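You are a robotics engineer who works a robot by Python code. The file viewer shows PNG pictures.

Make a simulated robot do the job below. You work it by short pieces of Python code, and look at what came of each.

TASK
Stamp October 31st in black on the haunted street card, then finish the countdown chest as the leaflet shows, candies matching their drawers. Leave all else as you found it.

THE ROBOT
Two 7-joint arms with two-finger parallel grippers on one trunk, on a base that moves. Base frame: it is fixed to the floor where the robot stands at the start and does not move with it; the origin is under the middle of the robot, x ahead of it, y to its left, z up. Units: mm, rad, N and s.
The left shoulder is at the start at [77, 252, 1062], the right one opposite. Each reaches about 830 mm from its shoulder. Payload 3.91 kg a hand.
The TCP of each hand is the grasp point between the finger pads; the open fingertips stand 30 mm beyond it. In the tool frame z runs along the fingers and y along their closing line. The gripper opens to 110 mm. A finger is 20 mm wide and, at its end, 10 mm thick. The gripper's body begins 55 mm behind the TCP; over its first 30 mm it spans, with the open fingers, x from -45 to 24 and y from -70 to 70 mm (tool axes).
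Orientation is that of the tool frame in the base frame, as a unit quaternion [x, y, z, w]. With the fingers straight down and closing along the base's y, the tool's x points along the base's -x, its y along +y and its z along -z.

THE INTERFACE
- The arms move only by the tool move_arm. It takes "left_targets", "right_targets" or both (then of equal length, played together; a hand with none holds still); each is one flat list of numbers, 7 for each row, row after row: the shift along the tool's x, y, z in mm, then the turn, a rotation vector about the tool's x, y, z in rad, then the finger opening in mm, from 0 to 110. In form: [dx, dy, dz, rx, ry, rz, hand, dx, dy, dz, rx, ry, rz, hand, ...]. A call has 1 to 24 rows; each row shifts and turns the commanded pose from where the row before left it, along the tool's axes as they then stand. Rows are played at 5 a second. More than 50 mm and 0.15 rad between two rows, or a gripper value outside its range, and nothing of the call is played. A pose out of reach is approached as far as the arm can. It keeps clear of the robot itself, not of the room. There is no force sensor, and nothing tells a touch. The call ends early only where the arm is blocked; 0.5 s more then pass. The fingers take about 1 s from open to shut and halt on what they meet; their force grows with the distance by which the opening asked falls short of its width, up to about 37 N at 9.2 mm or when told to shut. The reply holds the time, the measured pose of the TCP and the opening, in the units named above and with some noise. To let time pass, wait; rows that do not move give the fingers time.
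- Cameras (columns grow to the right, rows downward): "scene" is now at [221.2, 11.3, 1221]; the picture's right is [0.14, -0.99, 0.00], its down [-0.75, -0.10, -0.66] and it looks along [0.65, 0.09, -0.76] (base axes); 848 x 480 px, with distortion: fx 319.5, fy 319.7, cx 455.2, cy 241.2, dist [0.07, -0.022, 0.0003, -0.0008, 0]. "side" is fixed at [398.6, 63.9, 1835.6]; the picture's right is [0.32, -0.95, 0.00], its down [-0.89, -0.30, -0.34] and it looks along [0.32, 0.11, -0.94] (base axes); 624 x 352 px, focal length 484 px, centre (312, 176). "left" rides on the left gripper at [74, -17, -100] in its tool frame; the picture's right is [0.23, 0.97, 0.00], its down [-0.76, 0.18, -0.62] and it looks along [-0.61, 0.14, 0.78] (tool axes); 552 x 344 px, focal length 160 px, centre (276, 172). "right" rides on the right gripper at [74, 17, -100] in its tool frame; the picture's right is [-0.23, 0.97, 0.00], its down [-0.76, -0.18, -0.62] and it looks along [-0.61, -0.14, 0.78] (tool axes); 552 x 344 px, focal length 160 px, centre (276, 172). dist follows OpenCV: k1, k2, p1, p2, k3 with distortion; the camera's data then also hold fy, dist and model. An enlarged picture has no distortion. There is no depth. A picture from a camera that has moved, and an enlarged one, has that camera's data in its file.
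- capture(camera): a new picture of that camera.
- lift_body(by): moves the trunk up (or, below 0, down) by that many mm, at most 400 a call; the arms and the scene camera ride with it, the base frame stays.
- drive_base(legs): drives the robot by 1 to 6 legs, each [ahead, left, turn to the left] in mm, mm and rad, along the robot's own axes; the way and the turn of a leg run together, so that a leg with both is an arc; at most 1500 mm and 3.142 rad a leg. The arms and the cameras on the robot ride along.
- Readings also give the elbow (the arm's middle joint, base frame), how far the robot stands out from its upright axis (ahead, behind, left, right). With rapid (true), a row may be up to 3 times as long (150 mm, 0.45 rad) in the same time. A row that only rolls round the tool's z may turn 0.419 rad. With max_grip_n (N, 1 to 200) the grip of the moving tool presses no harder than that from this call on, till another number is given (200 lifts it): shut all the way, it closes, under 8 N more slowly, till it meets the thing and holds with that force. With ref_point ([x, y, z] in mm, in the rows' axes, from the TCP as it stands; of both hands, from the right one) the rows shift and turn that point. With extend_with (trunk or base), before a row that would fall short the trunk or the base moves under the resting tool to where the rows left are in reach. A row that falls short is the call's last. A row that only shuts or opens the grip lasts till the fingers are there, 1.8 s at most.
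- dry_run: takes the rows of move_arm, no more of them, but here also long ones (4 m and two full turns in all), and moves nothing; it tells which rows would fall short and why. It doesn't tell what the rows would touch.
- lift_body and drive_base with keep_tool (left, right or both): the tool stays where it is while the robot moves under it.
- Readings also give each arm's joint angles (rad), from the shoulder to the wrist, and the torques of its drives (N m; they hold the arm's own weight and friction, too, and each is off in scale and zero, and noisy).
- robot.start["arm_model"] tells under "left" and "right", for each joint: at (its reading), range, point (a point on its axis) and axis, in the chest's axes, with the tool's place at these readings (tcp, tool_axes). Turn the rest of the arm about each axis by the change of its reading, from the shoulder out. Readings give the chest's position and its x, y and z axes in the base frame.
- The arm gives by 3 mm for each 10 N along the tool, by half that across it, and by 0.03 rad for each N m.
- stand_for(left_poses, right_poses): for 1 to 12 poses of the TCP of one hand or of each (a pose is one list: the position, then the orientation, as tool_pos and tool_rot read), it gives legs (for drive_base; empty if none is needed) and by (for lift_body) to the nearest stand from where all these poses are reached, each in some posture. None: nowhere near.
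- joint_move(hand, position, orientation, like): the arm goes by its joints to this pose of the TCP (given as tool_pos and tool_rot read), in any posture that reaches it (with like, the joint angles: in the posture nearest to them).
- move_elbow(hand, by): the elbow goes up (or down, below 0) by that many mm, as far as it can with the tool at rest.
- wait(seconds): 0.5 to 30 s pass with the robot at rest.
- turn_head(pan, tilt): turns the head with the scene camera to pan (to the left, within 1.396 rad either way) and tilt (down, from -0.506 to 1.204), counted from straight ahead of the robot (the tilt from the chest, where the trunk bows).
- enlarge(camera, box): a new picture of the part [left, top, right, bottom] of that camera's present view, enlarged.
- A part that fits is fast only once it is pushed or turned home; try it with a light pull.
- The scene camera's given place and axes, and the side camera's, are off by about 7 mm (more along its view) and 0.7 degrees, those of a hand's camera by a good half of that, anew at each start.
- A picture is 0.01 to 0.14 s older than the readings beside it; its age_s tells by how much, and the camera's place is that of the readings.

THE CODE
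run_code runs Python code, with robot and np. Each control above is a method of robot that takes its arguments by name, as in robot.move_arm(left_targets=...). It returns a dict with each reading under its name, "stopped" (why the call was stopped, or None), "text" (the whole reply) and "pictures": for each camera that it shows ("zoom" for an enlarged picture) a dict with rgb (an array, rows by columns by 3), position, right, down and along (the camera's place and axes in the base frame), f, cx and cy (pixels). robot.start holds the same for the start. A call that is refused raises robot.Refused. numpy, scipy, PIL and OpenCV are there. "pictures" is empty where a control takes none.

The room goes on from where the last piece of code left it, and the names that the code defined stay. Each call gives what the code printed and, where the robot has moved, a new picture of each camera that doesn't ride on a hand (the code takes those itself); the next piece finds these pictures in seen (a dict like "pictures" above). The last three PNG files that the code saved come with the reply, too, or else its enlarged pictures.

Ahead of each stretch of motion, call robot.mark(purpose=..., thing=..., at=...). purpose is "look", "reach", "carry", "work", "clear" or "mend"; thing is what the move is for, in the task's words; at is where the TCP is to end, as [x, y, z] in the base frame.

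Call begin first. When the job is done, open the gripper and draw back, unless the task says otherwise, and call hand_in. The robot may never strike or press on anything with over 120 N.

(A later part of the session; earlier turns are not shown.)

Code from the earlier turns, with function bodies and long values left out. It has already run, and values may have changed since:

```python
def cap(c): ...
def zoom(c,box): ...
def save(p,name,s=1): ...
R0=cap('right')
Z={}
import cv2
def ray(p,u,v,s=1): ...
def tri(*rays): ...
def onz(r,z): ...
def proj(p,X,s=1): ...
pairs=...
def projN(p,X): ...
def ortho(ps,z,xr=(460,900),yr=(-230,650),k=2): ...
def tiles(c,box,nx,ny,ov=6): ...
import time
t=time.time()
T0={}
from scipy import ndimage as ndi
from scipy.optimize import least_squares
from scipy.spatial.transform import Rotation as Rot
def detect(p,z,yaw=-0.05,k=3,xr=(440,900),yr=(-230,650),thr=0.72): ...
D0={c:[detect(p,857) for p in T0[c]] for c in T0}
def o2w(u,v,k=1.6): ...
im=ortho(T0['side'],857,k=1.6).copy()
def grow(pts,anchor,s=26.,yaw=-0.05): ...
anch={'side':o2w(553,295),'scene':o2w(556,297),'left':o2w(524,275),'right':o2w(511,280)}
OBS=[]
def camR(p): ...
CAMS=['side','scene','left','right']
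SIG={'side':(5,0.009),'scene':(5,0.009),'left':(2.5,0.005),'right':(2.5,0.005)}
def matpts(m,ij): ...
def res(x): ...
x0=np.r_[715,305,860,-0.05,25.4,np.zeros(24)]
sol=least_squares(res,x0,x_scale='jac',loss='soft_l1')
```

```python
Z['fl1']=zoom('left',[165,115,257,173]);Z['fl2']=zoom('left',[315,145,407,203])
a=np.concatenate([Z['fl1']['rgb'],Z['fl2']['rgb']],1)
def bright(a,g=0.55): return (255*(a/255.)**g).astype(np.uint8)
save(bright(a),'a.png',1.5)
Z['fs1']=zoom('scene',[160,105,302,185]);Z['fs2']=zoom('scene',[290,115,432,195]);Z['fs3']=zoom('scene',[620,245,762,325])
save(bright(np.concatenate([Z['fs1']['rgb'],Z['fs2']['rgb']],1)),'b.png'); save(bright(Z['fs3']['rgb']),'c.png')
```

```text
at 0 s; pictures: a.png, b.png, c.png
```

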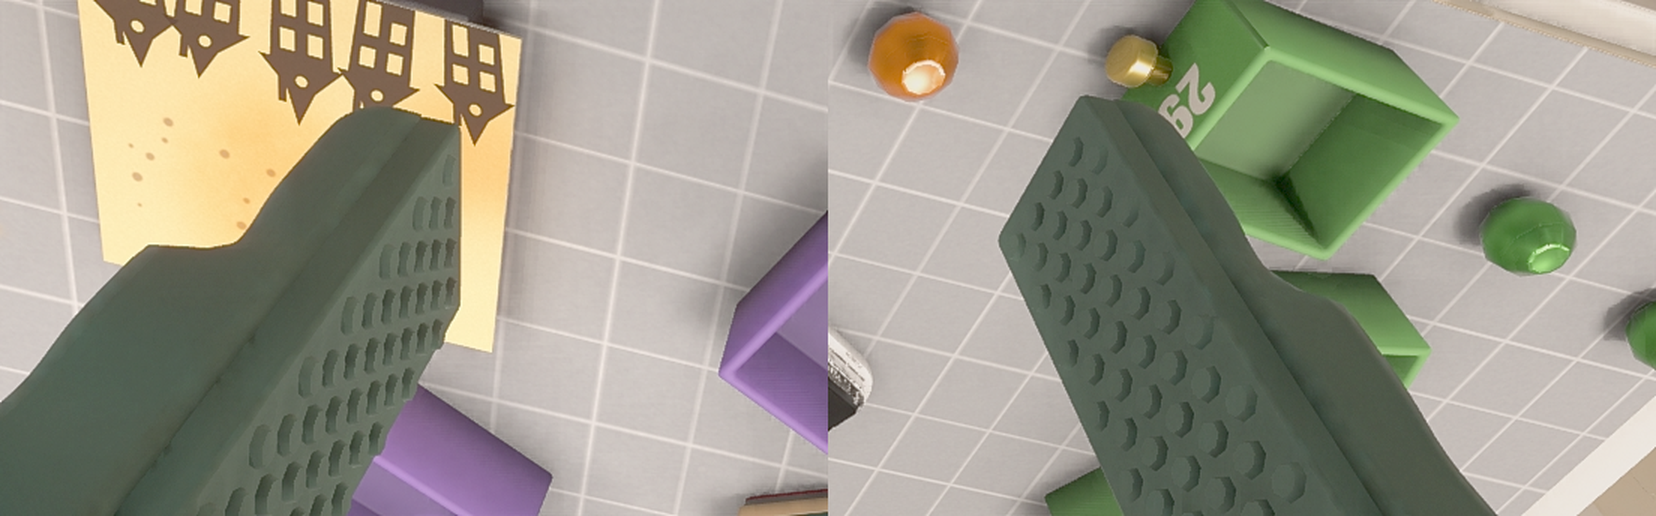

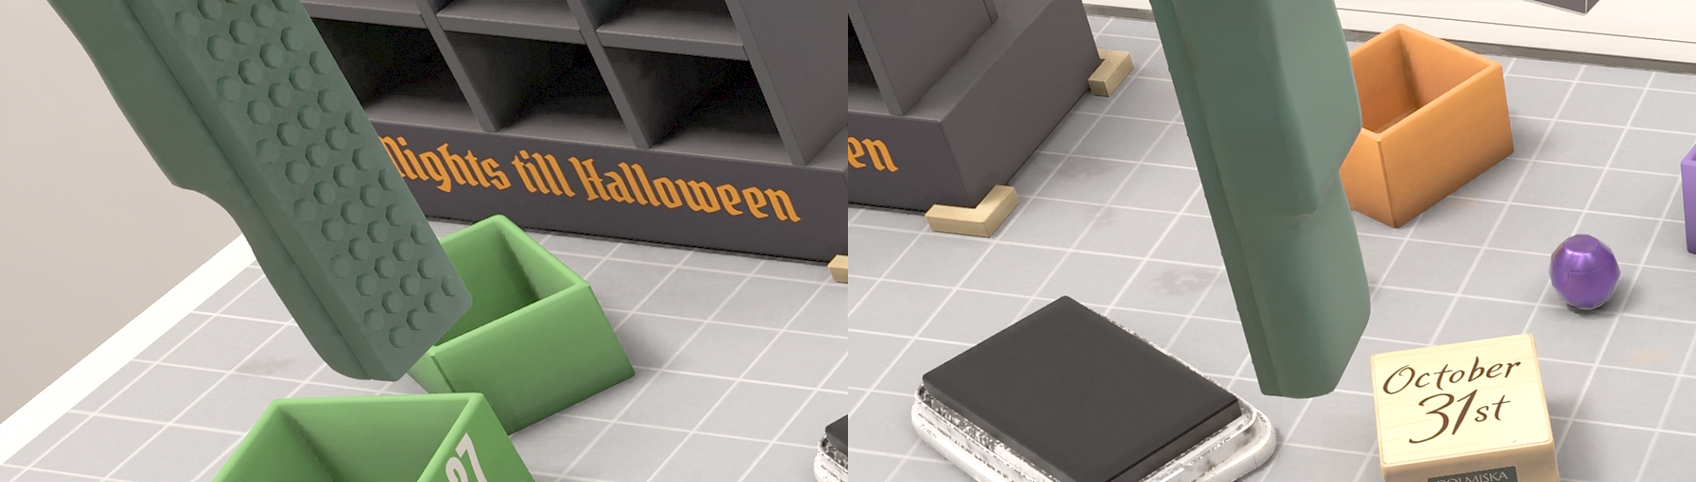

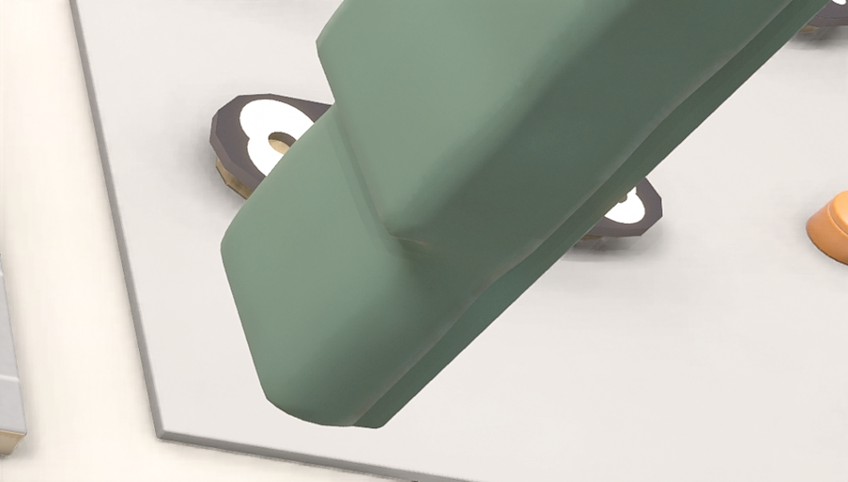

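```python
S=robot.start
def pose(r,h): return np.array(r[h+'_tool_pos'],float),Rot.from_quat(r[h+'_tool_rot']).as_matrix()
pl,Rl=pose(S,'left');pr,Rr=pose(S,'right')
for k,s,(p_,R_),ys in [('fl1',1.5,(pl,Rl),-55),('fl2',1.5,(pl,Rl),55),('fs1',1,(pl,Rl),55),('fs2',1,(pl,Rl),-55),('fs3',1,(pr,Rr),55)]:
    print(k,[proj(Z[k],p_+R_@[x,ys,30],s) for x in (10,-10)])
Z['fr1']=zoom('right',[160,140,252,198]);Z['fr2']=zoom('right',[315,112,407,170])
save(bright(np.concatenate([Z['fr1']['rgb'],Z['fr2']['rgb']],1)),'a.png',1.5)
for k,s,(p_,R_),ys in [('fr1',1.5,(pr,Rr),-55),('fr2',1.5,(pr,Rr),55)]:
    print(k,[proj(Z[k],p_+R_@[x,ys,30],s) for x in (10,-10)])
for k in ['fl1','fl2','fr1','fr2']:
    p_,R_=(pl,Rl) if k[1]=='l' else (pr,Rr)
    print(k,R_.T@(Z[k]['position']-p_),(R_.T@camR(Z[k])).round(4).ravel())
```

```text
fl1 [array([451.039, 100.679]), array([451.701, 282.258])]
fl2 [array([187.704,  60.536]), array([108.403, 207.701])]
fs1 [array([319.254, 352.888]), array([401.939, 271.783])]
fs2 [array([318.221, 368.103]), array([368.409, 281.56 ])]
fs3 [array([207.219, 397.398]), array([156.669, 222.031])]
fr1 [array([504.958,  97.44 ]), array([584.043, 243.421])]
fr2 [array([185.2  , 120.158]), array([185.661, 300.12 ])]
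fl1 [ 73.701 -17.4   -99.348] [ 0.227 -0.763 -0.605  0.974  0.177  0.142 -0.001 -0.622  0.783]
fl2 [ 73.701 -17.4   -99.348] [ 0.227 -0.763 -0.605  0.974  0.177  0.142 -0.001 -0.622  0.783]
fr1 [  74.1   18.2 -100.9] [-0.228 -0.76  -0.608  0.974 -0.178 -0.142 -0.    -0.625  0.781]
fr2 [  74.1   18.2 -100.9] [-0.228 -0.76  -0.608  0.974 -0.178 -0.142 -0.    -0.625  0.781]
at 0 s; pictures: a.png
```

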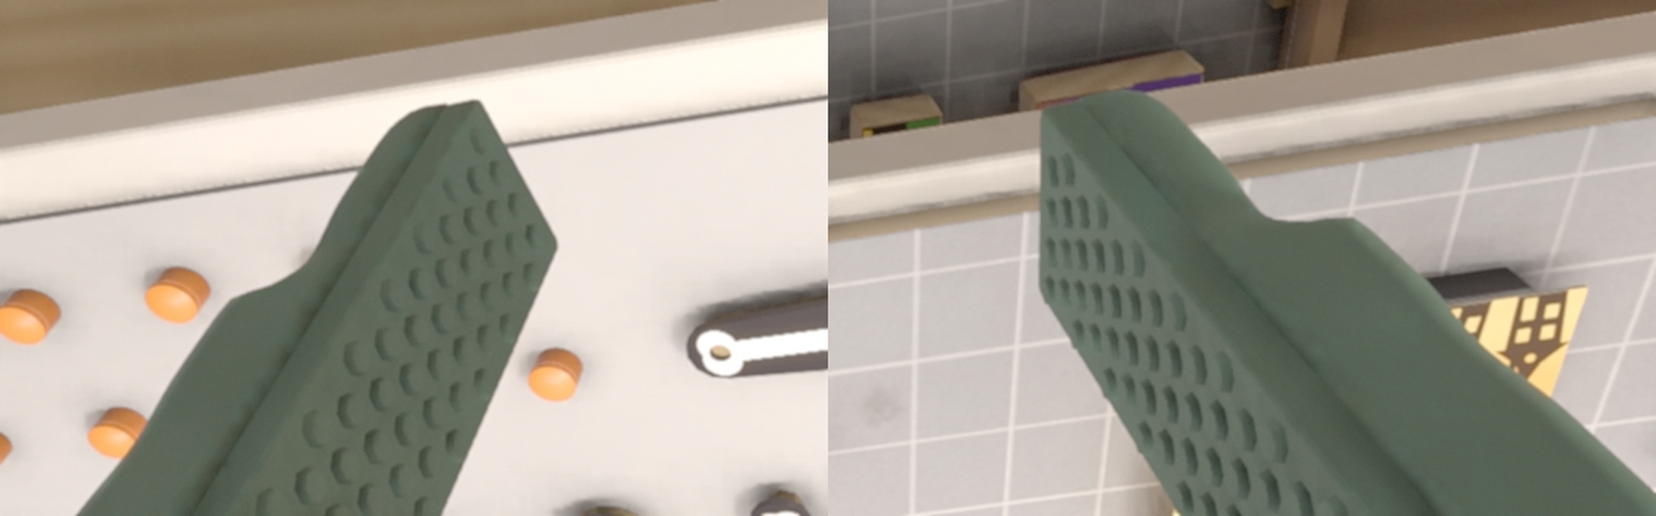

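```python
MT={'left':np.array([74,-17.4,-100.]),'right':np.array([74,17.4,-100.])}
MR={'left':Rl.T@camR(Z['fl1']),'right':Rr.T@camR(Z['fr1'])}
def tool_from_cam(p,h):
    Rt=camR(p)@MR[h].T; return np.array(p['position'])-Rt@MT[h],Rt
FO=[]
def addF(c,p,s,u,v,X,sig=0.4):
    o,d=ray(p,u,v,s); FO.append(dict(c=c,pos=o,R=camR(p),d=camR(p).T@d,X=np.array(X),sig=sig))
tl=tool_from_cam(Z['fl1'],'left');tr=tool_from_cam(Z['fr1'],'right')
for c,k,s,t,ys,uv in [('left','fl1',1.5,tl,-55,[(461,124),(461,310)]),('left','fl2',1.5,tl,55,[(255,94),(169,243)]),
    ('right','fr1',1.5,tr,-55,[(480,99),(559,246)]),('right','fr2',1.5,tr,55,[(213,110),(212,292)]),
    ('scene','fs1',1,tl,55,[(398,381),(474,304)]),('scene','fs2',1,tl,-55,[(413,397)]),('scene','fs3',1,tr,55,[(381,429)])]:
    for x,(u,v) in zip((10,-10),uv): addF(c,Z[k],s,u,v,t[0]+t[1]@[x,ys,30],0.6 if c=='scene' else 0.35)
def res2(x):
    out=[res(x)]
    for o in FO:
        e=x[5+6*CAMS.index(o['c']):][:6]
        pos=o['pos']+o['R']@e[:3]; R=o['R']@Rot.from_rotvec(e[3:]).as_matrix()
        v=(o['X']-pos)@R; dist=np.linalg.norm(v); out.append((v/dist-o['d'])*dist/o['sig'])
    return np.concatenate(out)
sol=least_squares(res2,sol.x,x_scale='jac')
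print(sol.x[:5]); print(sol.x[5:].reshape(4,6)); print(sol.fun[-3*len(FO):].reshape(-1,3))
print(np.sqrt(np.diag(np.linalg.inv(sol.jac.T@sol.jac)))[:5])
```

```text
[705.23  307.808 868.732  -0.061  25.422]
[[ -1.376  -0.428  -9.535  -0.005  -0.006   0.006]
 [-12.091  -1.712   5.998   0.006  -0.004   0.005]
 [ -4.179  -3.37    7.615   0.006   0.001   0.003]
 [  0.756   0.267   5.545   0.003   0.001   0.001]]
[[ 0.861 -0.111  0.29 ]
 [ 0.75   0.777  0.386]
 [-1.039 -1.175  0.312]
 [-1.447 -0.294  0.518]
 [ 0.133 -0.953 -0.074]
 [ 1.571  0.641  0.542]
 [-1.048 -1.272  0.026]
 [-1.022  0.666  0.509]
 [-0.977 -0.344 -0.751]
 [-0.06  -1.817 -0.515]
 [-1.907 -1.283 -0.808]
 [ 1.084  0.414 -0.849]]
[0.534 0.417 0.459 0.001 0.026]
at 0 s; pictures: none, as the robot has not moved
```

```python
CAL=sol.x.copy()
def corr(p,c):
    e=CAL[5+6*CAMS.index(c):][:6]; R0=camR(p); R=R0@Rot.from_rotvec(e[3:]).as_matrix()
    q=dict(p); q['position']=np.array(p['position'])+R0@e[:3]; q['right'],q['down'],q['along']=R.T; return q
def cz(k): return corr(Z[k],{'s':'scene','d':'side'}[k[0]])
np.set_printoptions(precision=1,suppress=True)
for a,b in pairs:
    print(a,b,tri(ray(cz(a[0]),a[1],a[2],1.5),ray(cz(b[0]),b[1],b[2],2)))
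Z['d4']=zoom('side',[215,170,319,229]);Z['d5']=zoom('side',[295,250,405,316])
Z['s4']=zoom('scene',[285,145,427,225]);Z['s5']=zoom('scene',[400,200,542,280])
save(Z['d4'],'a.png',2);save(Z['s4'],'b.png',1.5)
save(np.concatenate([cv2.resize(Z['d5']['rgb'],None,fx=1.5,fy=1.5,interpolation=cv2.INTER_CUBIC)[:482],Z['s5']['rgb'][:482]],1),'c.png')
```

```text
('s3', 322, 63) ('d1', 818, 346) (array([772.9, 129.2, 900.3]), [0.1, 0.1])
('s3', 437, 86) ('d1', 1015, 460) (array([759.3,  76.5, 900.9]), [0.1, 0.1])
('s3', 401, 139) ('d1', 920, 606) (array([717.8,  87.1, 900.2]), [0.4, 0.4])
('s3', 278, 115) ('d1', 718, 490) (array([731.1, 141.1, 899.1]), [0.1, 0.1])
('s3', 398, 202) ('d1', 909, 650) (array([716.4,  87.7, 870.3]), [0.1, 0.1])
('s3', 669, 112) ('d2', 556, 168) (array([754.2, -23.2, 899. ]), [0.1, 0.1])
('s3', 739, 179) ('d2', 607, 345) (array([706.3, -50.3, 900.4]), [0.1, 0.1])
('s3', 638, 205) ('d2', 453, 376) (array([683.8, -10.8, 900.2]), [0.1, 0.1])
('s3', 574, 133) ('d2', 409, 196) (array([732.4,  15.7, 899.5]), [0.4, 0.4])
('s3', 631, 267) ('d2', 441, 402) (array([684.3, -11.9, 870. ]), [0.1, 0.1])
('s3', 975, 121) ('d2', 1049, 157) (array([ 815.1, -166.6,  868.3]), [0.1, 0.1])
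('s1', 708, 69) ('d3', 541, 486) (array([687.2, 463.6, 900.6]), [0.4, 0.4])
('s1', 1089, 138) ('d3', 820, 537) (array([711.4, 361.4, 868.3]), [0.3, 0.3])
at 0 s; pictures: a.png, b.png, c.png
```

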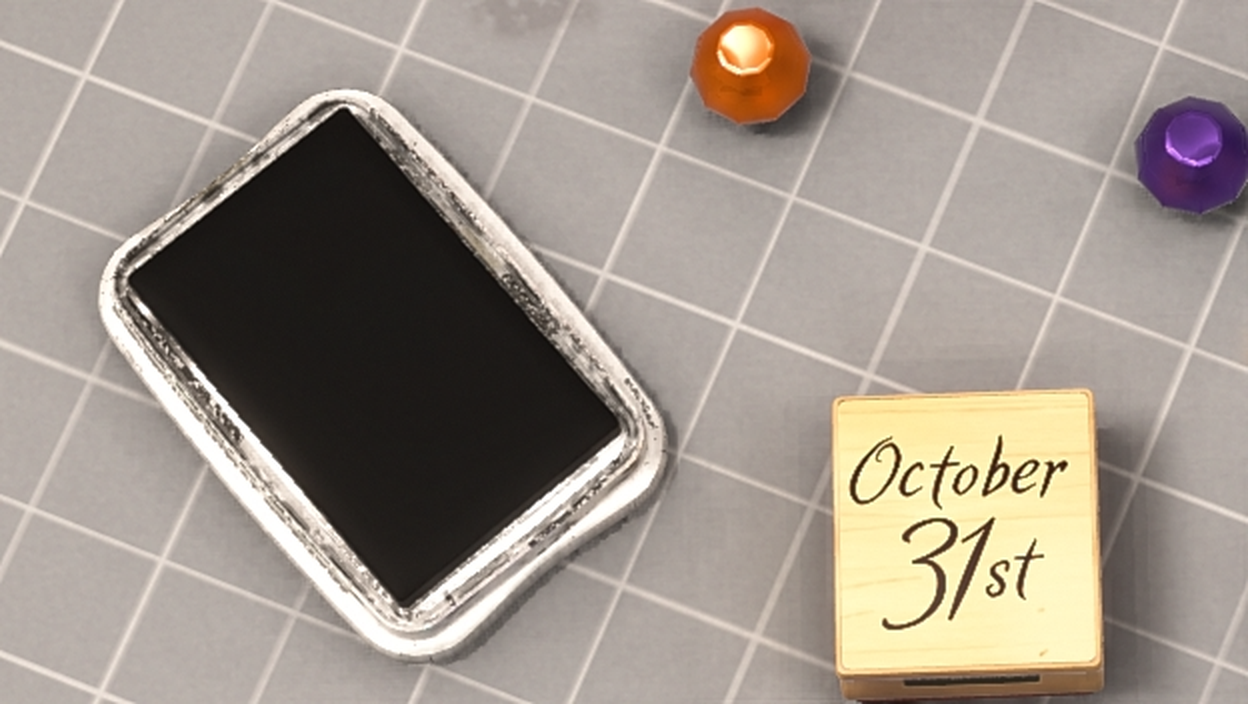

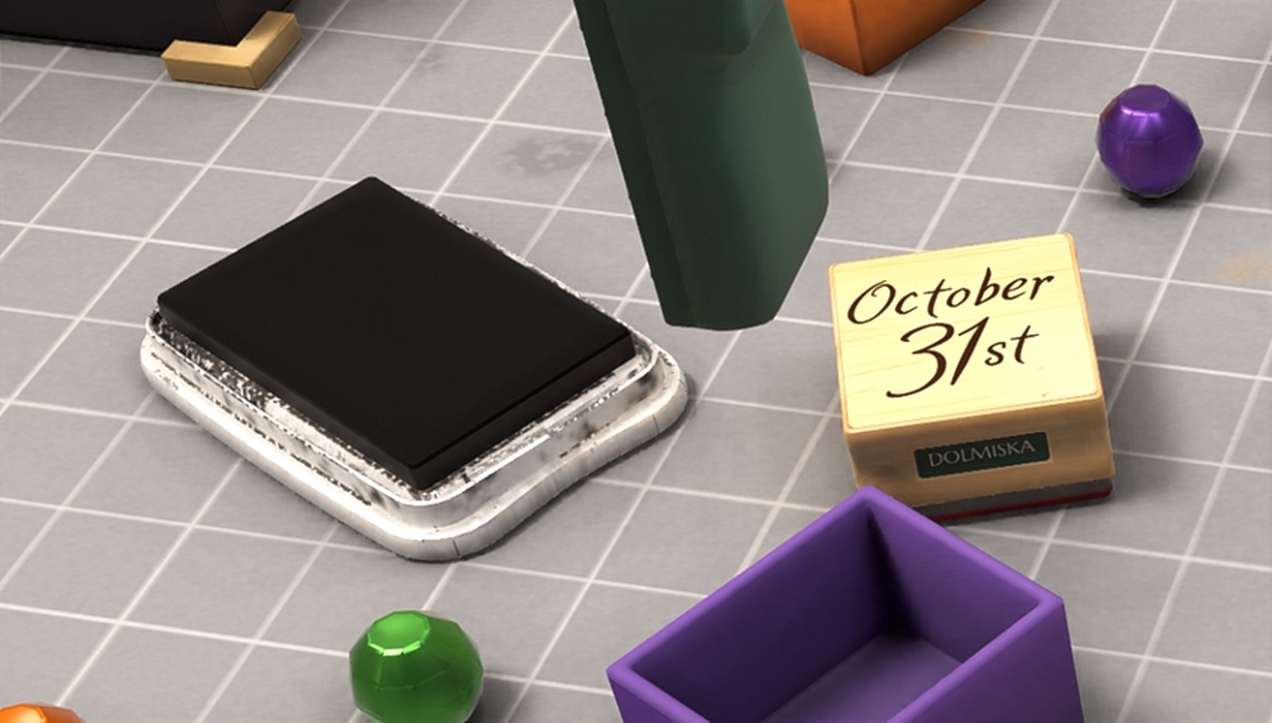

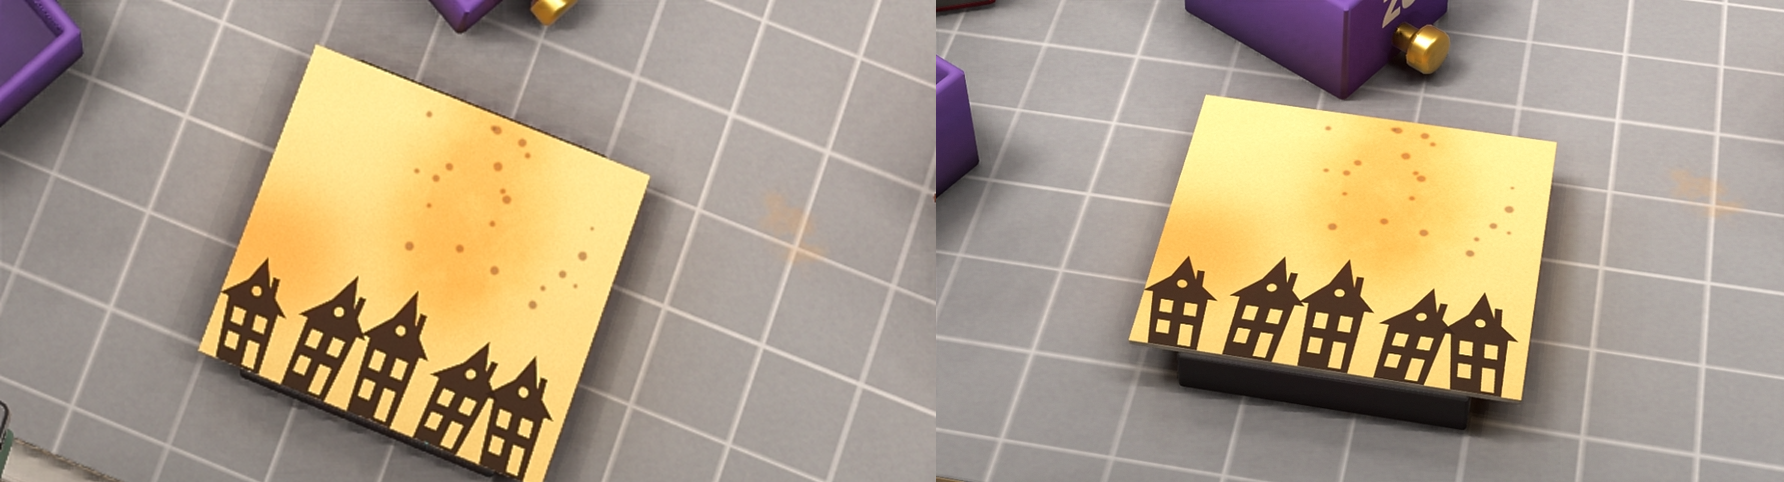

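```python
def T2(ka,sa,a,kb,sb,b): return tri(ray(cz(ka),*a,sa),ray(cz(kb),*b,sb))
def rect(P,name):
    P=np.array(P); print(name,P.round(1).tolist()); c=P.mean(0)
    print('  centre',c,'sides',[round(np.linalg.norm(P[(i+1)%4]-P[i]),1) for i in range(4)],'dirs',[round(np.degrees(np.arctan2(*(P[(i+1)%4]-P[i])[[1,0]])),1) for i in range(4)])
    return P
PAD=rect([T2('s4',1.5,a,'d4',2,b)[0] for a,b in [((371,175),(346,104)),((634,329),(623,428)),((413,466),(402,603)),((155,300),(125,281))]],'pad')
STP=rect([T2('s4',1.5,a,'d4',2,b)[0] for a,b in [((828,264),(832,396)),((1073,232),(1093,388)),((1103,397),(1103,663)),((844,433),(837,672))]],'stamp')
print('stamp bottom',onz(ray(cz('s4'),1112,493,1.5),CAL[2]))
C3=[T2('s5',1,(a[0]-936,a[1]),'d5',1.5,b) for a,b in [((1206,95),(317,44)),((1557,143),(650,176)),((1129,340),(198,350))]]
print(C3)
zc=np.mean([c[0][2] for c in C3])
CARD=rect([C3[0][0],C3[1][0],onz(ray(cz('s5'),1521-936,400),zc),C3[2][0]],'card')
print('block',[onz(ray(cz('s5'),u-936,v),CAL[2]) for u,v in [(1179,385),(1467,429)]])
Z['d6']=zoom('side',[130,58,255,160]);Z['s6']=zoom('scene',[190,55,340,160])
save(bright(Z['d6']['rgb']),'a.png',2.5);save(bright(Z['s6']['rgb']),'b.png',2)
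```

```text
pad [[662.2, 310.8, 885.3], [621.6, 243.8, 886.2], [580.8, 269.4, 885.7], [620.0, 335.7, 885.1]]
  centre [621.1 289.9 885.6] sides [np.float64(78.4), np.float64(48.2), np.float64(77.0), np.float64(49.0)] dirs [np.float64(-121.2), np.float64(147.9), np.float64(59.4), np.float64(-30.5)]
stamp [[636.5, 210.4, 892.9], [651.7, 168.3, 892.8], [606.5, 151.7, 892.5], [591.0, 193.8, 892.7]]
  centre [621.4 181.  892.7] sides [np.float64(44.8), np.float64(48.2), np.float64(44.8), np.float64(48.4)] dirs [np.float64(-70.1), np.float64(-159.9), np.float64(110.1), np.float64(20.1)]
stamp bottom [608.1 153.4 868.7]
[(array([565.7,  87.9, 881.9]), [0.1, 0.1]), (array([560.1,   0. , 881.9]), [0.0, 0.0]), (array([485.7,  92.9, 881.9]), [0.0, 0.0])]
card [[565.7, 87.9, 881.9], [560.1, 0.0, 881.9], [480.4, 5.0, 881.9], [485.7, 92.9, 881.9]]
  centre [523.   46.5 881.9] sides [np.float64(88.0), np.float64(79.9), np.float64(88.0), np.float64(80.2)] dirs [np.float64(-93.7), np.float64(176.4), np.float64(86.6), np.float64(-3.6)]
block [array([484.5,  81.8, 868.7]), array([480.7,  15.9, 868.7])]
at 0 s; pictures: a.png, b.png
```

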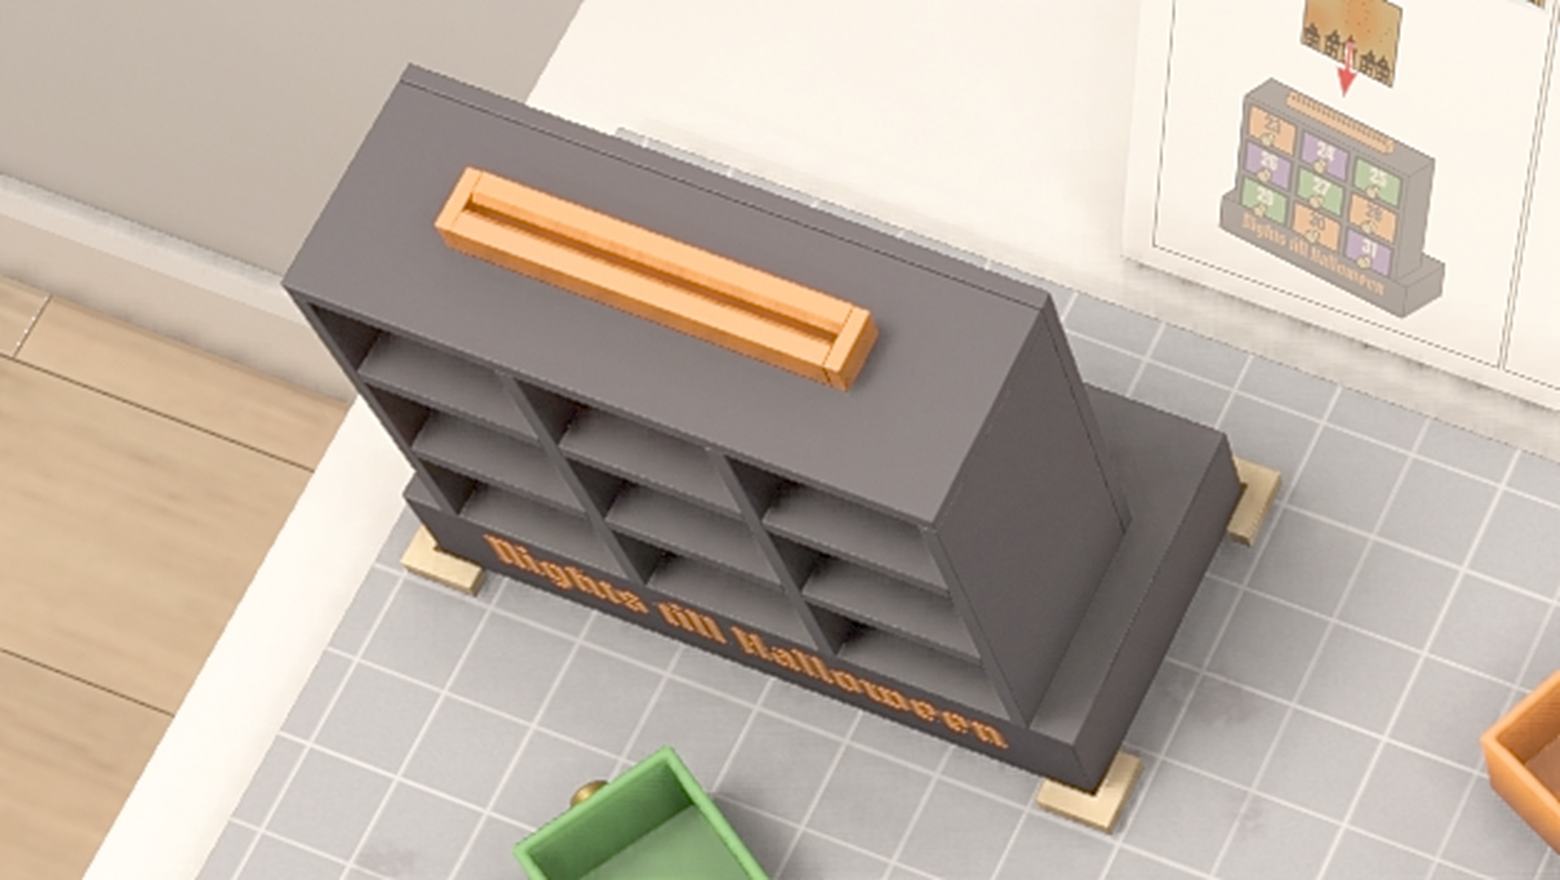

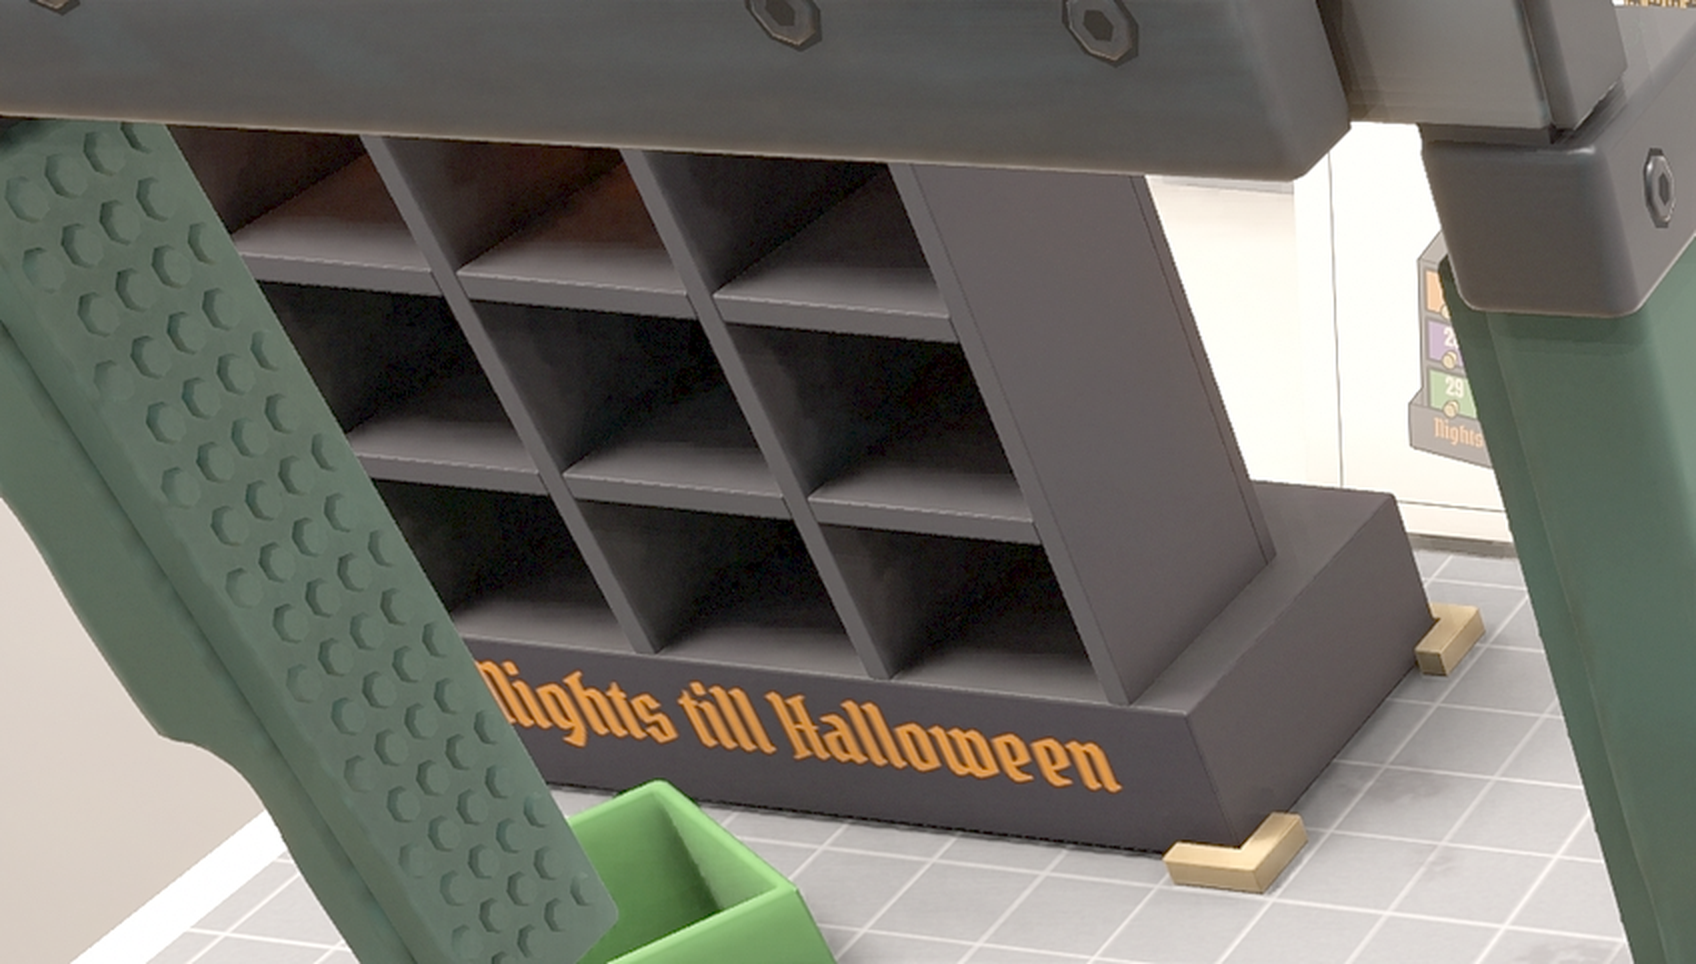

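```python
for nm,a,b in [('base FR top',(1187,714),(1075,744)),('base BR top',(1393,494),(1226,433)),('body FR',(1131,706),(1028,727)),('body BR',(1275,556),(1130,527)),
 ('c3 r0 L',(892,678),(839,654)),('c2 r0 L',(656,654),(644,586)),('c3 r1 L',(809,497),(802,591)),('c2 r1 L',(564,473),(604,521)),('c3 r2 L',(713,293),(762,524)),('c2 r2 L',(457,271),(561,446))]:
    print(nm,T2('s6',2,a,'d6',2.5,b))
TS0=[corr(p,'side') for p in T0['side']];TC0=[corr(p,'scene') for p in T0['scene']]
save(ortho(TS0,900.5,xr=(460,830),yr=(200,600),k=3),'a.png')
save(ortho(TS0,900.5,xr=(460,830),yr=(-190,280),k=3),'b.png')
save(ortho(TC0,900.5,xr=(460,830),yr=(200,600),k=3),'c.png')
```

```text
base FR top (array([718. , 367.8, 904. ]), [0.3, 0.3])
base BR top (array([809. , 362.7, 903.9]), [0.1, 0.1])
body FR (array([718.7, 380. , 904.4]), [0.0, 0.0])
body BR (array([776.5, 375.2, 905.8]), [0.3, 0.3])
c3 r0 L (array([722.2, 431.8, 904.8]), [0.3, 0.3])
c2 r0 L (array([724.6, 484.6, 904.9]), [0.2, 0.2])
c3 r1 L (array([721.6, 431.4, 942.8]), [0.0, 0.0])
c2 r1 L (array([724. , 483.4, 943.1]), [0.3, 0.3])
c3 r2 L (array([720.4, 430.8, 981.8]), [0.1, 0.1])
c2 r2 L (array([724.4, 483.3, 981.3]), [0.2, 0.2])
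at 0 s; pictures: a.png, b.png, c.png
```

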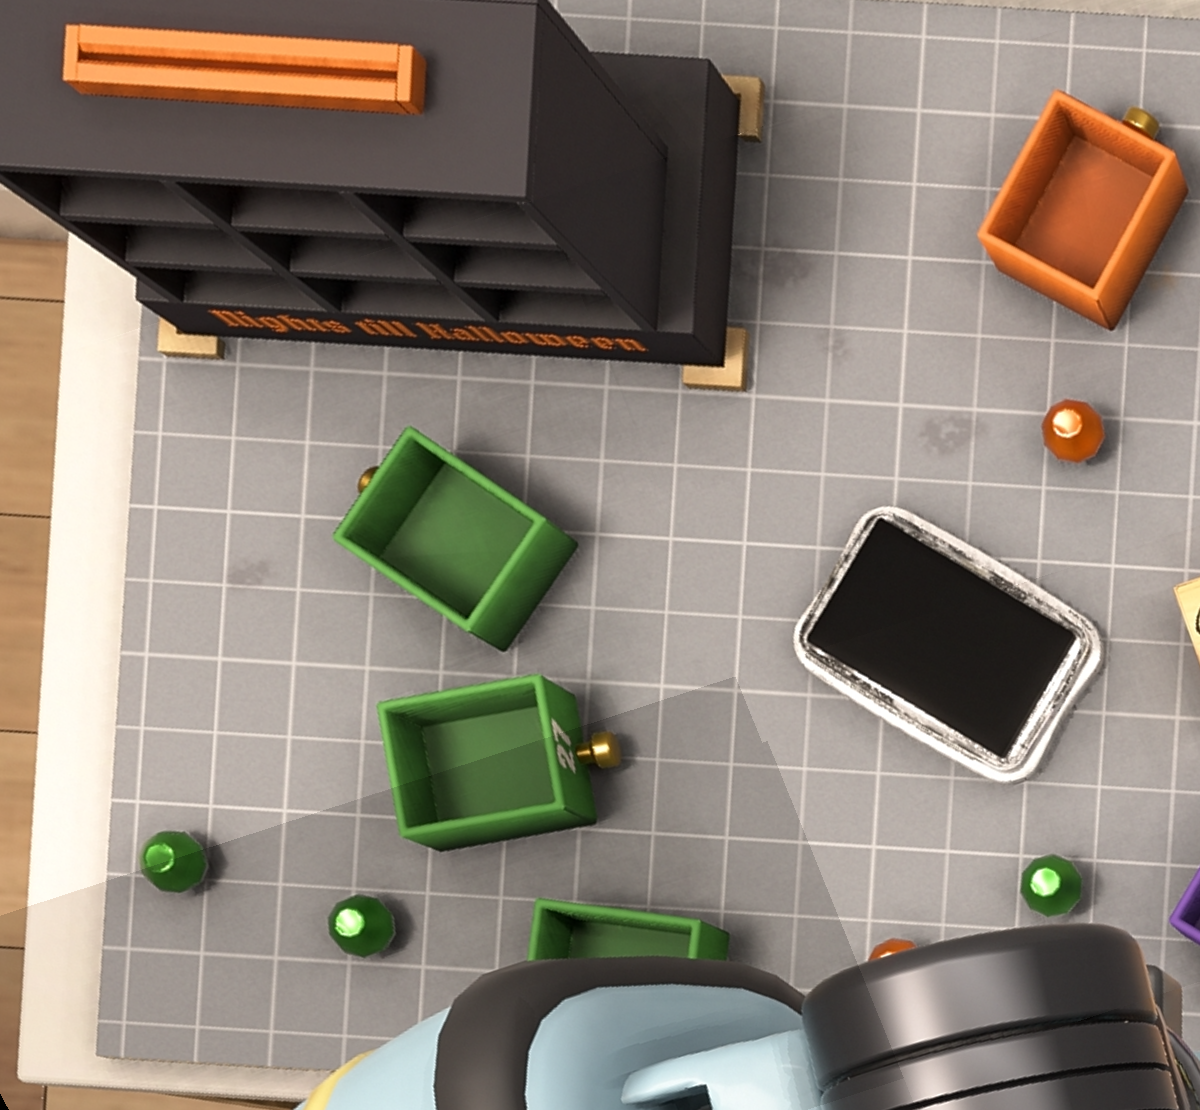

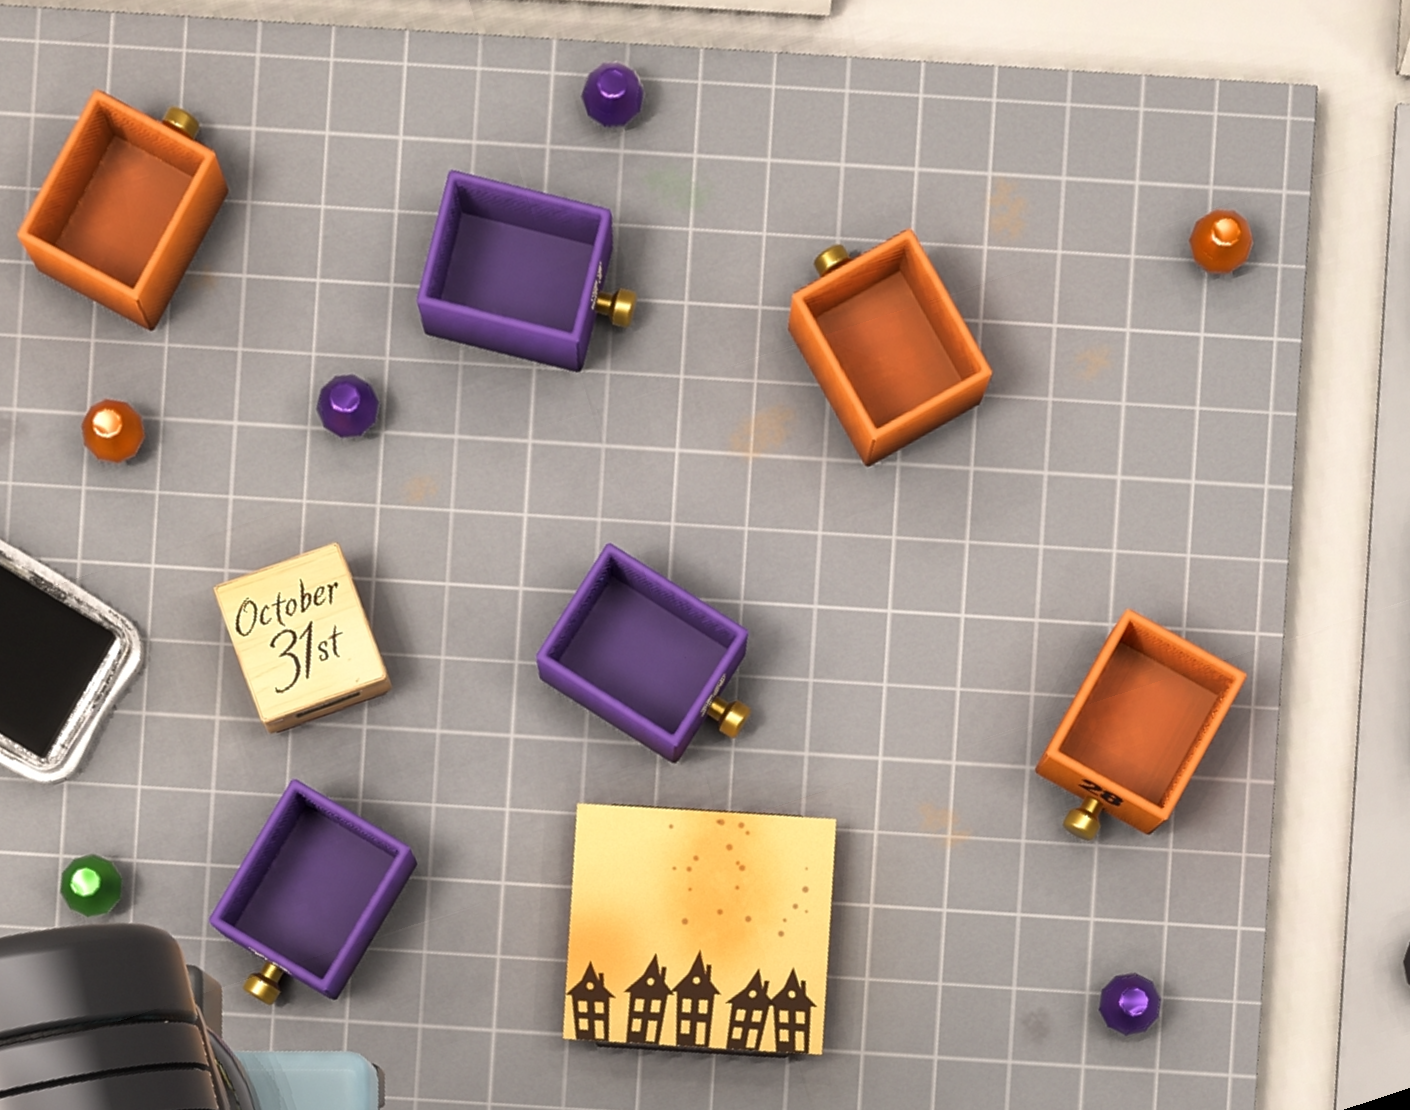

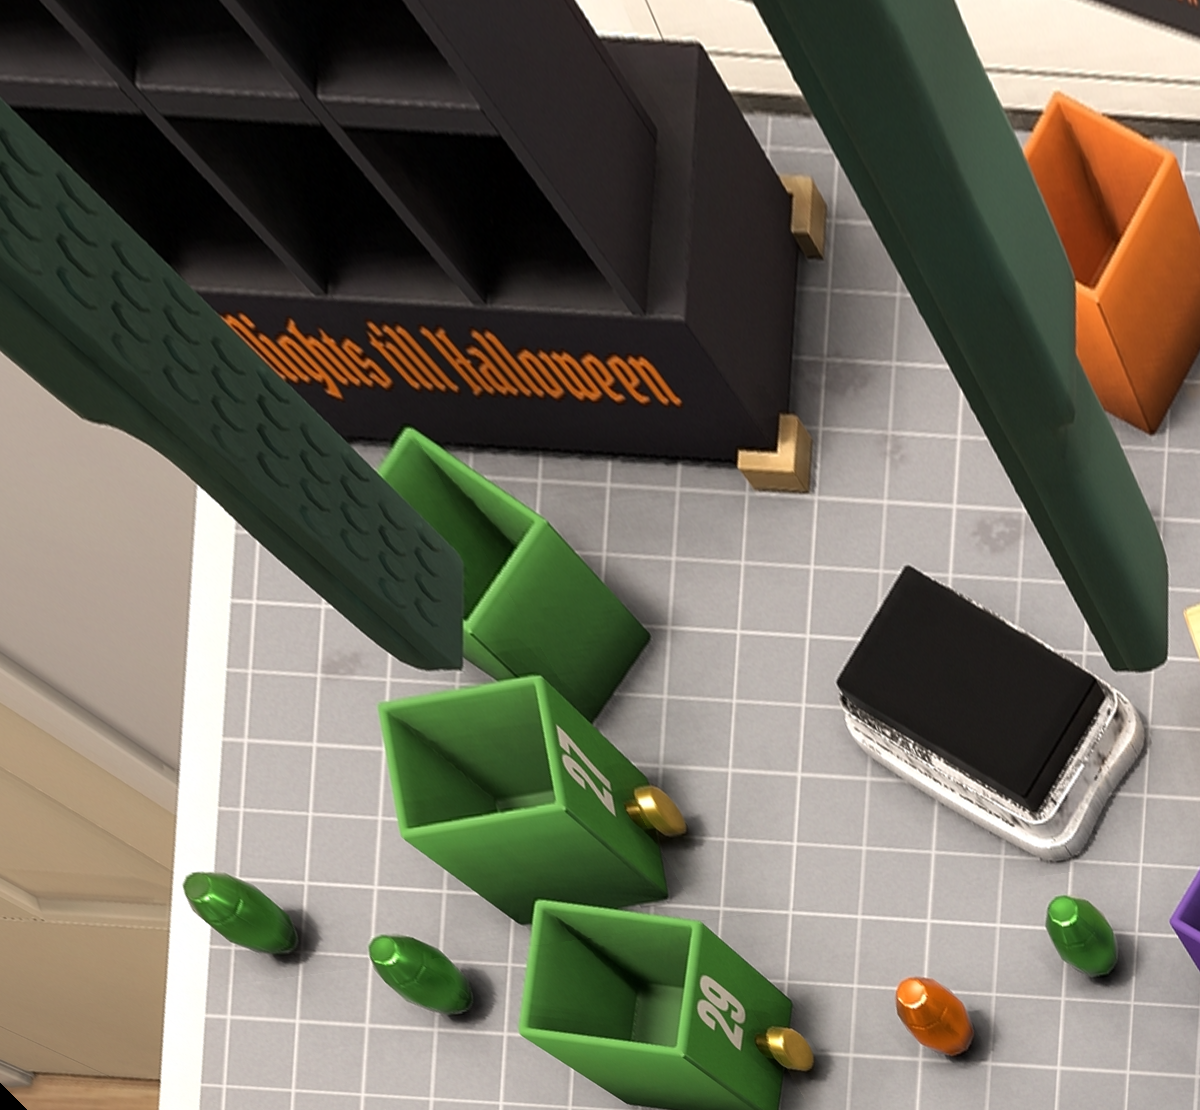

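```python
def A(u,v,y0=600): return np.array([830-v/3,y0-u/3,900.5])
def B(u,v): return A(u,v,280)
raw={'25':(A,[(411,428),(334,537),(469,632),(545,521)]),'27':(A,[(542,675),(565,808),(402,836),(379,703)]),'29':(A,[(701,920),(686,1056),(520,1036),(537,899)]),
'OA':(B,[(99,90),(216,152),(138,298),(19,234)]),'31':(B,[(612,208),(582,341),(418,305),(450,170)]),'OB':(B,[(791,296),(910,229),(992,374),(875,441)]),
'26':(B,[(747,634),(672,743),(536,655),(609,543)]),'24':(B,[(210,920),(326,989),(412,847),(295,779)]),'28':(B,[(1048,753),(1165,821),(1247,675),(1130,609)])}
DR={}
for k,(f,pts) in raw.items():
    P=np.array([f(*p) for p in pts]); c=P.mean(0); a=(P[2]+P[3]-P[0]-P[1])/2; w=(P[0]+P[3]-P[1]-P[2])/2
    w90=np.array([-w[1],w[0],0]); w90*=np.sign(w90@a); d=a+w90*0.8
    DR[k]=dict(c=c[:2],yaw=np.arctan2(d[1],d[0]))
    print(k,c[:2],'in-dir',round(np.degrees(DR[k]['yaw']),1),'L',round(np.linalg.norm(a),1),'W',round(np.linalg.norm(w),1))
def reZ(P,cam,z): o=cam['position']; return o+(P-o)*(z-o[2])/(P[2]-o[2])
CD={}
for k,P,cam in [('G1',A(173,861),TS0[0]),('G2',A(361,925),TS0[0]),('G3',A(1051,885),TS0[0]),('O1',A(1073,431),TS0[0]),('P1',B(347,406),TS0[0]),('P2',B(613,95),TS0[0]),('P3',B(1129,1003),TS0[0]),('O2',B(1221,241),TS0[0]),('O3',A(934,1016),TC0[0]),('G3b',A(1081,936),TC0[0])]:
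    CD[k]=reZ(P,cam,878.8); print(k,CD[k])
print('knob31',T2('s3',1.5,(436,166),'d1',2,(995,586)))
print('P1 top',T2('s4',1.5,(1141,97),'d4',2,(1191,136)))
print('leaflet', [T2('s3',1.5,(608,75),'d1',2,(608,75))][:0], A(831,14,280))
zt=1019.5
for nm,uv in [('topFL',(283,285)),('topFR',(934,529)),('topBR',(1048,294)),('topBL',(410,64))]: print(nm,onz(ray(cz('d6'),*uv,2.5),zt))
```

```text
25 [653.5 453.4] in-dir -124.9 L 54.7 W 44.7
27 [578.2 442.7] in-dir 99.8 L 55.1 W 45.0
29 [504.1 396.3] in-dir 83.1 L 55.4 W 45.8
OA [765.5 240.7] in-dir 151.6 L 55.0 W 44.6
31 [744.7 108.2] in-dir 77.1 L 55.7 W 45.8
OB [718.3 -17.3] in-dir -150.3 L 55.7 W 45.2
26 [615.4  66.3] in-dir 56.6 L 54.5 W 44.3
24 [535.4 176.4] in-dir -30.9 L 55.1 W 45.0
28 [ 591.8 -102.5] in-dir -29.6 L 55.5 W 44.9
G1 [546.4 553.3 878.8]
G2 [524.6 489.2 878.8]
G3 [538.2 253.9 878.8]
O1 [693.  246.4 878.8]
P1 [701.5 166.6 878.8]
P2 [807.6  75.9 878.8]
P3 [ 498.  -100.   878.8]
O2 [ 757.8 -131.4  878.8]
O3 [509.6 306.8 878.8]
G3b [538.1 254.4 878.8]
knob31 (array([736.2,  73.1, 876.4]), [0.6, 0.6])
P1 top (array([701.5, 166.9, 888.9]), [0.0, 0.0])
leaflet [] [825.3   3.  900.5]
topFL [ 727.7  540.3 1019.5]
topFR [ 716.6  378.5 1019.5]
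topBR [ 778.4  376.1 1019.5]
topBL [ 788.7  537.  1019.5]
at 0 s; pictures: none, as the robot has not moved
```

```python
AM=S['arm_model']
def fk(h,q,full=False):
    m=AM[h]; R=np.eye(3); t=np.zeros(3); pts=[];axs=[]
    for i in range(7):
        a=np.array(m['axis'][i]);a=a/np.linalg.norm(a); p=np.array(m['point'][i])
        pts.append(R@p+t); axs.append(R@a)
        th=q[i]-m['at'][i]; K=np.array([[0,-a[2],a[1]],[a[2],0,-a[0]],[-a[1],a[0],0]]); Ri=np.eye(3)+np.sin(th)*K+(1-np.cos(th))*K@K
        t=R@(p-Ri@p)+t; R=R@Ri
    P=R@np.array(m['tcp'])+t; Rt=R@np.array(m['tool_axes']).T
    return (P,Rt,np.array(pts),np.array(axs)) if full else (P,Rt)
def chest(r): return np.array(r['chest position']),np.array(r['chest axes']).T
cp,cR=chest(S); P,Rt=fk('left',S['left_joint angles']); print(cp+cR@P,(cR@Rt).round(3))
def ik(h,P,R,ch,q0,n=60,ns=0.08):
    cp,cR=ch; P=cR.T@(np.array(P)-cp); R=cR.T@R; rg=np.array(AM[h]['range']); mid=rg.mean(1); half=(rg[:,1]-rg[:,0])/2; q=np.array(q0,float)
    for it in range(n):
        p,Rt,pts,axs=fk(h,q,True)
        e=np.r_[(P-p)/300,Rot.from_matrix(R@Rt.T).as_rotvec()]
        J=np.vstack([np.cross(axs,p-pts).T/300,axs.T]); Ji=J.T@np.linalg.inv(J@J.T+1e-3*np.eye(6))
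        g=-((q-mid)/half)**5*ns*(3 if it<n-10 else 0)
        dq=Ji@e+(np.eye(7)-Ji@J)@g; dq*=min(1,0.4/(np.abs(dq).max()+1e-9)); q=np.clip(q+dq,rg[:,0],rg[:,1])
    p,Rt,pts,_=fk(h,q,True)
    return q,np.linalg.norm(P-p)+300*np.linalg.norm(Rot.from_matrix(R@Rt.T).as_rotvec()),cp+cR@pts[3]
def toolR(yaw,tilt=0.,flip=False):
    # fingers lean so that they point toward heading yaw; camera side (tool x) behind, unless flip
    a=np.array([np.cos(yaw),np.sin(yaw),0]); up=np.array([0,0,1.])
    z=np.sin(tilt)*a-np.cos(tilt)*up; y=np.cross(up,a); y=-y if flip else y; return np.stack([np.cross(y,z),y,z],1)
rad=np.radians; deg=np.degrees
ZM=868.7
def dgrasp(d,tilt,flip=False,a0=11,z0=9):
    a=np.array([np.cos(d['yaw']),np.sin(d['yaw']),0]); R=toolR(d['yaw'],tilt,flip)
    tip=np.r_[d['c'],d.get('z',ZM)]+a*(a0-27.5)+[0,0,z0]; return tip-30*R[:,2],R
CY=rad(-3.5)
def slot(col,row,ins): 
    a=np.array([np.cos(CY),np.sin(CY)]); f=np.array([723.2,459.7])+np.array([-a[1],a[0]])*52.5*(1-col)
    return dict(c=f+a*(ins-27.5),yaw=CY,z=904.5+38.5*row)
def test(h,P,R,dx,dy,hd=0):
    Rz=Rot.from_euler('z',hd).as_matrix(); ch=(Rz@cp+[dx,dy,0],Rz@cR)
    p0,R0=fk(h,S[h+'_joint angles']); p0=ch[0]+ch[1]@p0;R0=ch[1]@R0;q=S[h+'_joint angles']
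    rv=Rot.from_matrix(R@R0.T).as_rotvec()
    for f in (0.33,0.66,1): q,e,el=ik(h,p0+(P-p0)*f,Rot.from_rotvec(rv*f).as_matrix()@R0,ch,q,30 if f<1 else 60)
    return q,e,el
np.set_printoptions(precision=2,suppress=True,linewidth=160)
poses={k:dgrasp(DR[k],rad(30)) for k in ['29','31','26','27','28','24']}
poses.update({'s%d%d'%(c,r):dgrasp(slot(c,r,55),rad(30)) for c,r in [(0,0),(2,0),(0,2)]})
poses['OAv']=dgrasp(DR['OA'],rad(-10),True);poses['OBv']=dgrasp(DR['OB'],0,True)
poses['P2']=(np.array([808,76,903.])-[10,0,0],toolR(0,rad(25)))
for dx,dy in [(120,0),(120,150)]:
    print(dx,dy)
    for k,(P,R) in poses.items():
        q,e,el=test('left',P,R,dx,dy); print(k,q,round(e,1),el.round())
def pl7(P,R): return list(P)+list(Rot.from_matrix(R).as_quat())
print(robot.stand_for(left_poses=[pl7(*v) for v in poses.values()])['text'])
print(onz(ray(corr(R0,'right'),535,10,2),150))
```

```text
[ 429.   185.1 1085.2] [[-1. -0. -0.]
 [-0.  1.  0.]
 [ 0.  0. -1.]]
120 0
29 [ 2.37  1.17 -1.81  2.39 -1.78  1.95 -0.52] 0.0 [ 352.  546. 1093.]
31 [ 2.33 -0.   -1.91  1.05 -1.6   1.75 -0.81] 0.0 [ 525.  222. 1117.]
26 [ 2.46  0.09 -1.89  1.76 -1.57  1.68 -0.55] 0.0 [ 516.  254. 1160.]
27 [ 2.38  1.07 -1.86  1.95 -1.76  1.91 -0.57] 0.0 [ 378.  530. 1100.]
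28 [ 2.27  0.12 -1.67  1.96 -2.    1.33 -1.74] 0.0 [ 528.  263. 1105.]
24 [ 2.01  1.15 -1.41  2.51 -1.98  1.32 -2.19] 59.5 [ 360.  543. 1047.]
s00 [ 2.04  1.26 -1.32  1.51 -1.7   1.21 -2.96] 0.0 [ 325.  560. 1057.]
s20 [ 2.09  1.19 -1.39  1.75 -1.82  1.25 -2.62] 0.0 [ 348.  550. 1061.]
s02 [ 2.19  1.22 -1.28  1.45 -1.68  1.4  -2.98] 0.0 [ 339.  554. 1079.]
OAv [ 2.18  0.61 -1.56  1.27 -1.57  1.45 -2.97] 0.0 [ 487.  417. 1077.]
OBv [ 2.24 -0.   -1.66  0.95 -1.43  1.56 -1.68] 0.0 [ 528.  222. 1096.]
P2 [ 2.22  0.28 -1.67  1.28 -1.85  1.29 -2.09] 0.0 [ 524.  316. 1087.]
120 150
29 [ 2.5   0.6  -1.93  2.29 -1.47  1.78 -0.07] 0.0 [ 472.  566. 1158.]
31 [ 2.18 -0.4  -1.77  0.26 -1.79  1.82 -1.04] 146.5 [ 492.  245. 1069.]
26 [ 2.38 -0.36 -1.83  1.2  -1.55  1.76 -0.66] 0.0 [ 492.  259. 1127.]
27 [ 2.47  0.66 -1.97  1.94 -1.49  1.82 -0.2 ] 0.0 [ 464.  585. 1143.]
28 [ 2.26 -0.33 -1.66  1.41 -1.94  1.3  -1.83] 0.0 [ 500.  267. 1098.]
24 [ 2.23  0.52 -1.63  2.43 -2.05  1.41 -1.71] 0.0 [ 500.  541. 1089.]
s00 [ 2.12  1.11 -1.43  1.79 -1.86  1.27 -2.49] 0.0 [ 372.  687. 1065.]
s20 [ 2.18  0.92 -1.51  1.88 -1.93  1.34 -2.2 ] 0.0 [ 423.  648. 1076.]
s02 [ 2.25  1.07 -1.37  1.73 -1.76  1.43 -2.54] 0.0 [ 381.  680. 1090.]
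OAv [ 2.2   0.28 -1.59  1.14 -1.57  1.43 -2.77] 0.0 [ 524.  465. 1085.]
OBv [ 2.2  -0.39 -1.57  0.43 -1.53  1.61 -1.73] 71.5 [ 493.  248. 1082.]
P2 [ 2.2  -0.19 -1.67  0.78 -1.82  1.3  -2.12] 0.0 [ 518.  311. 1081.]
legs: [[0.0, 0.0, -1.047]]
by: 100.0
[ 120.04 -128.05  150.  ]
at 0 s; pictures: scene, side
```

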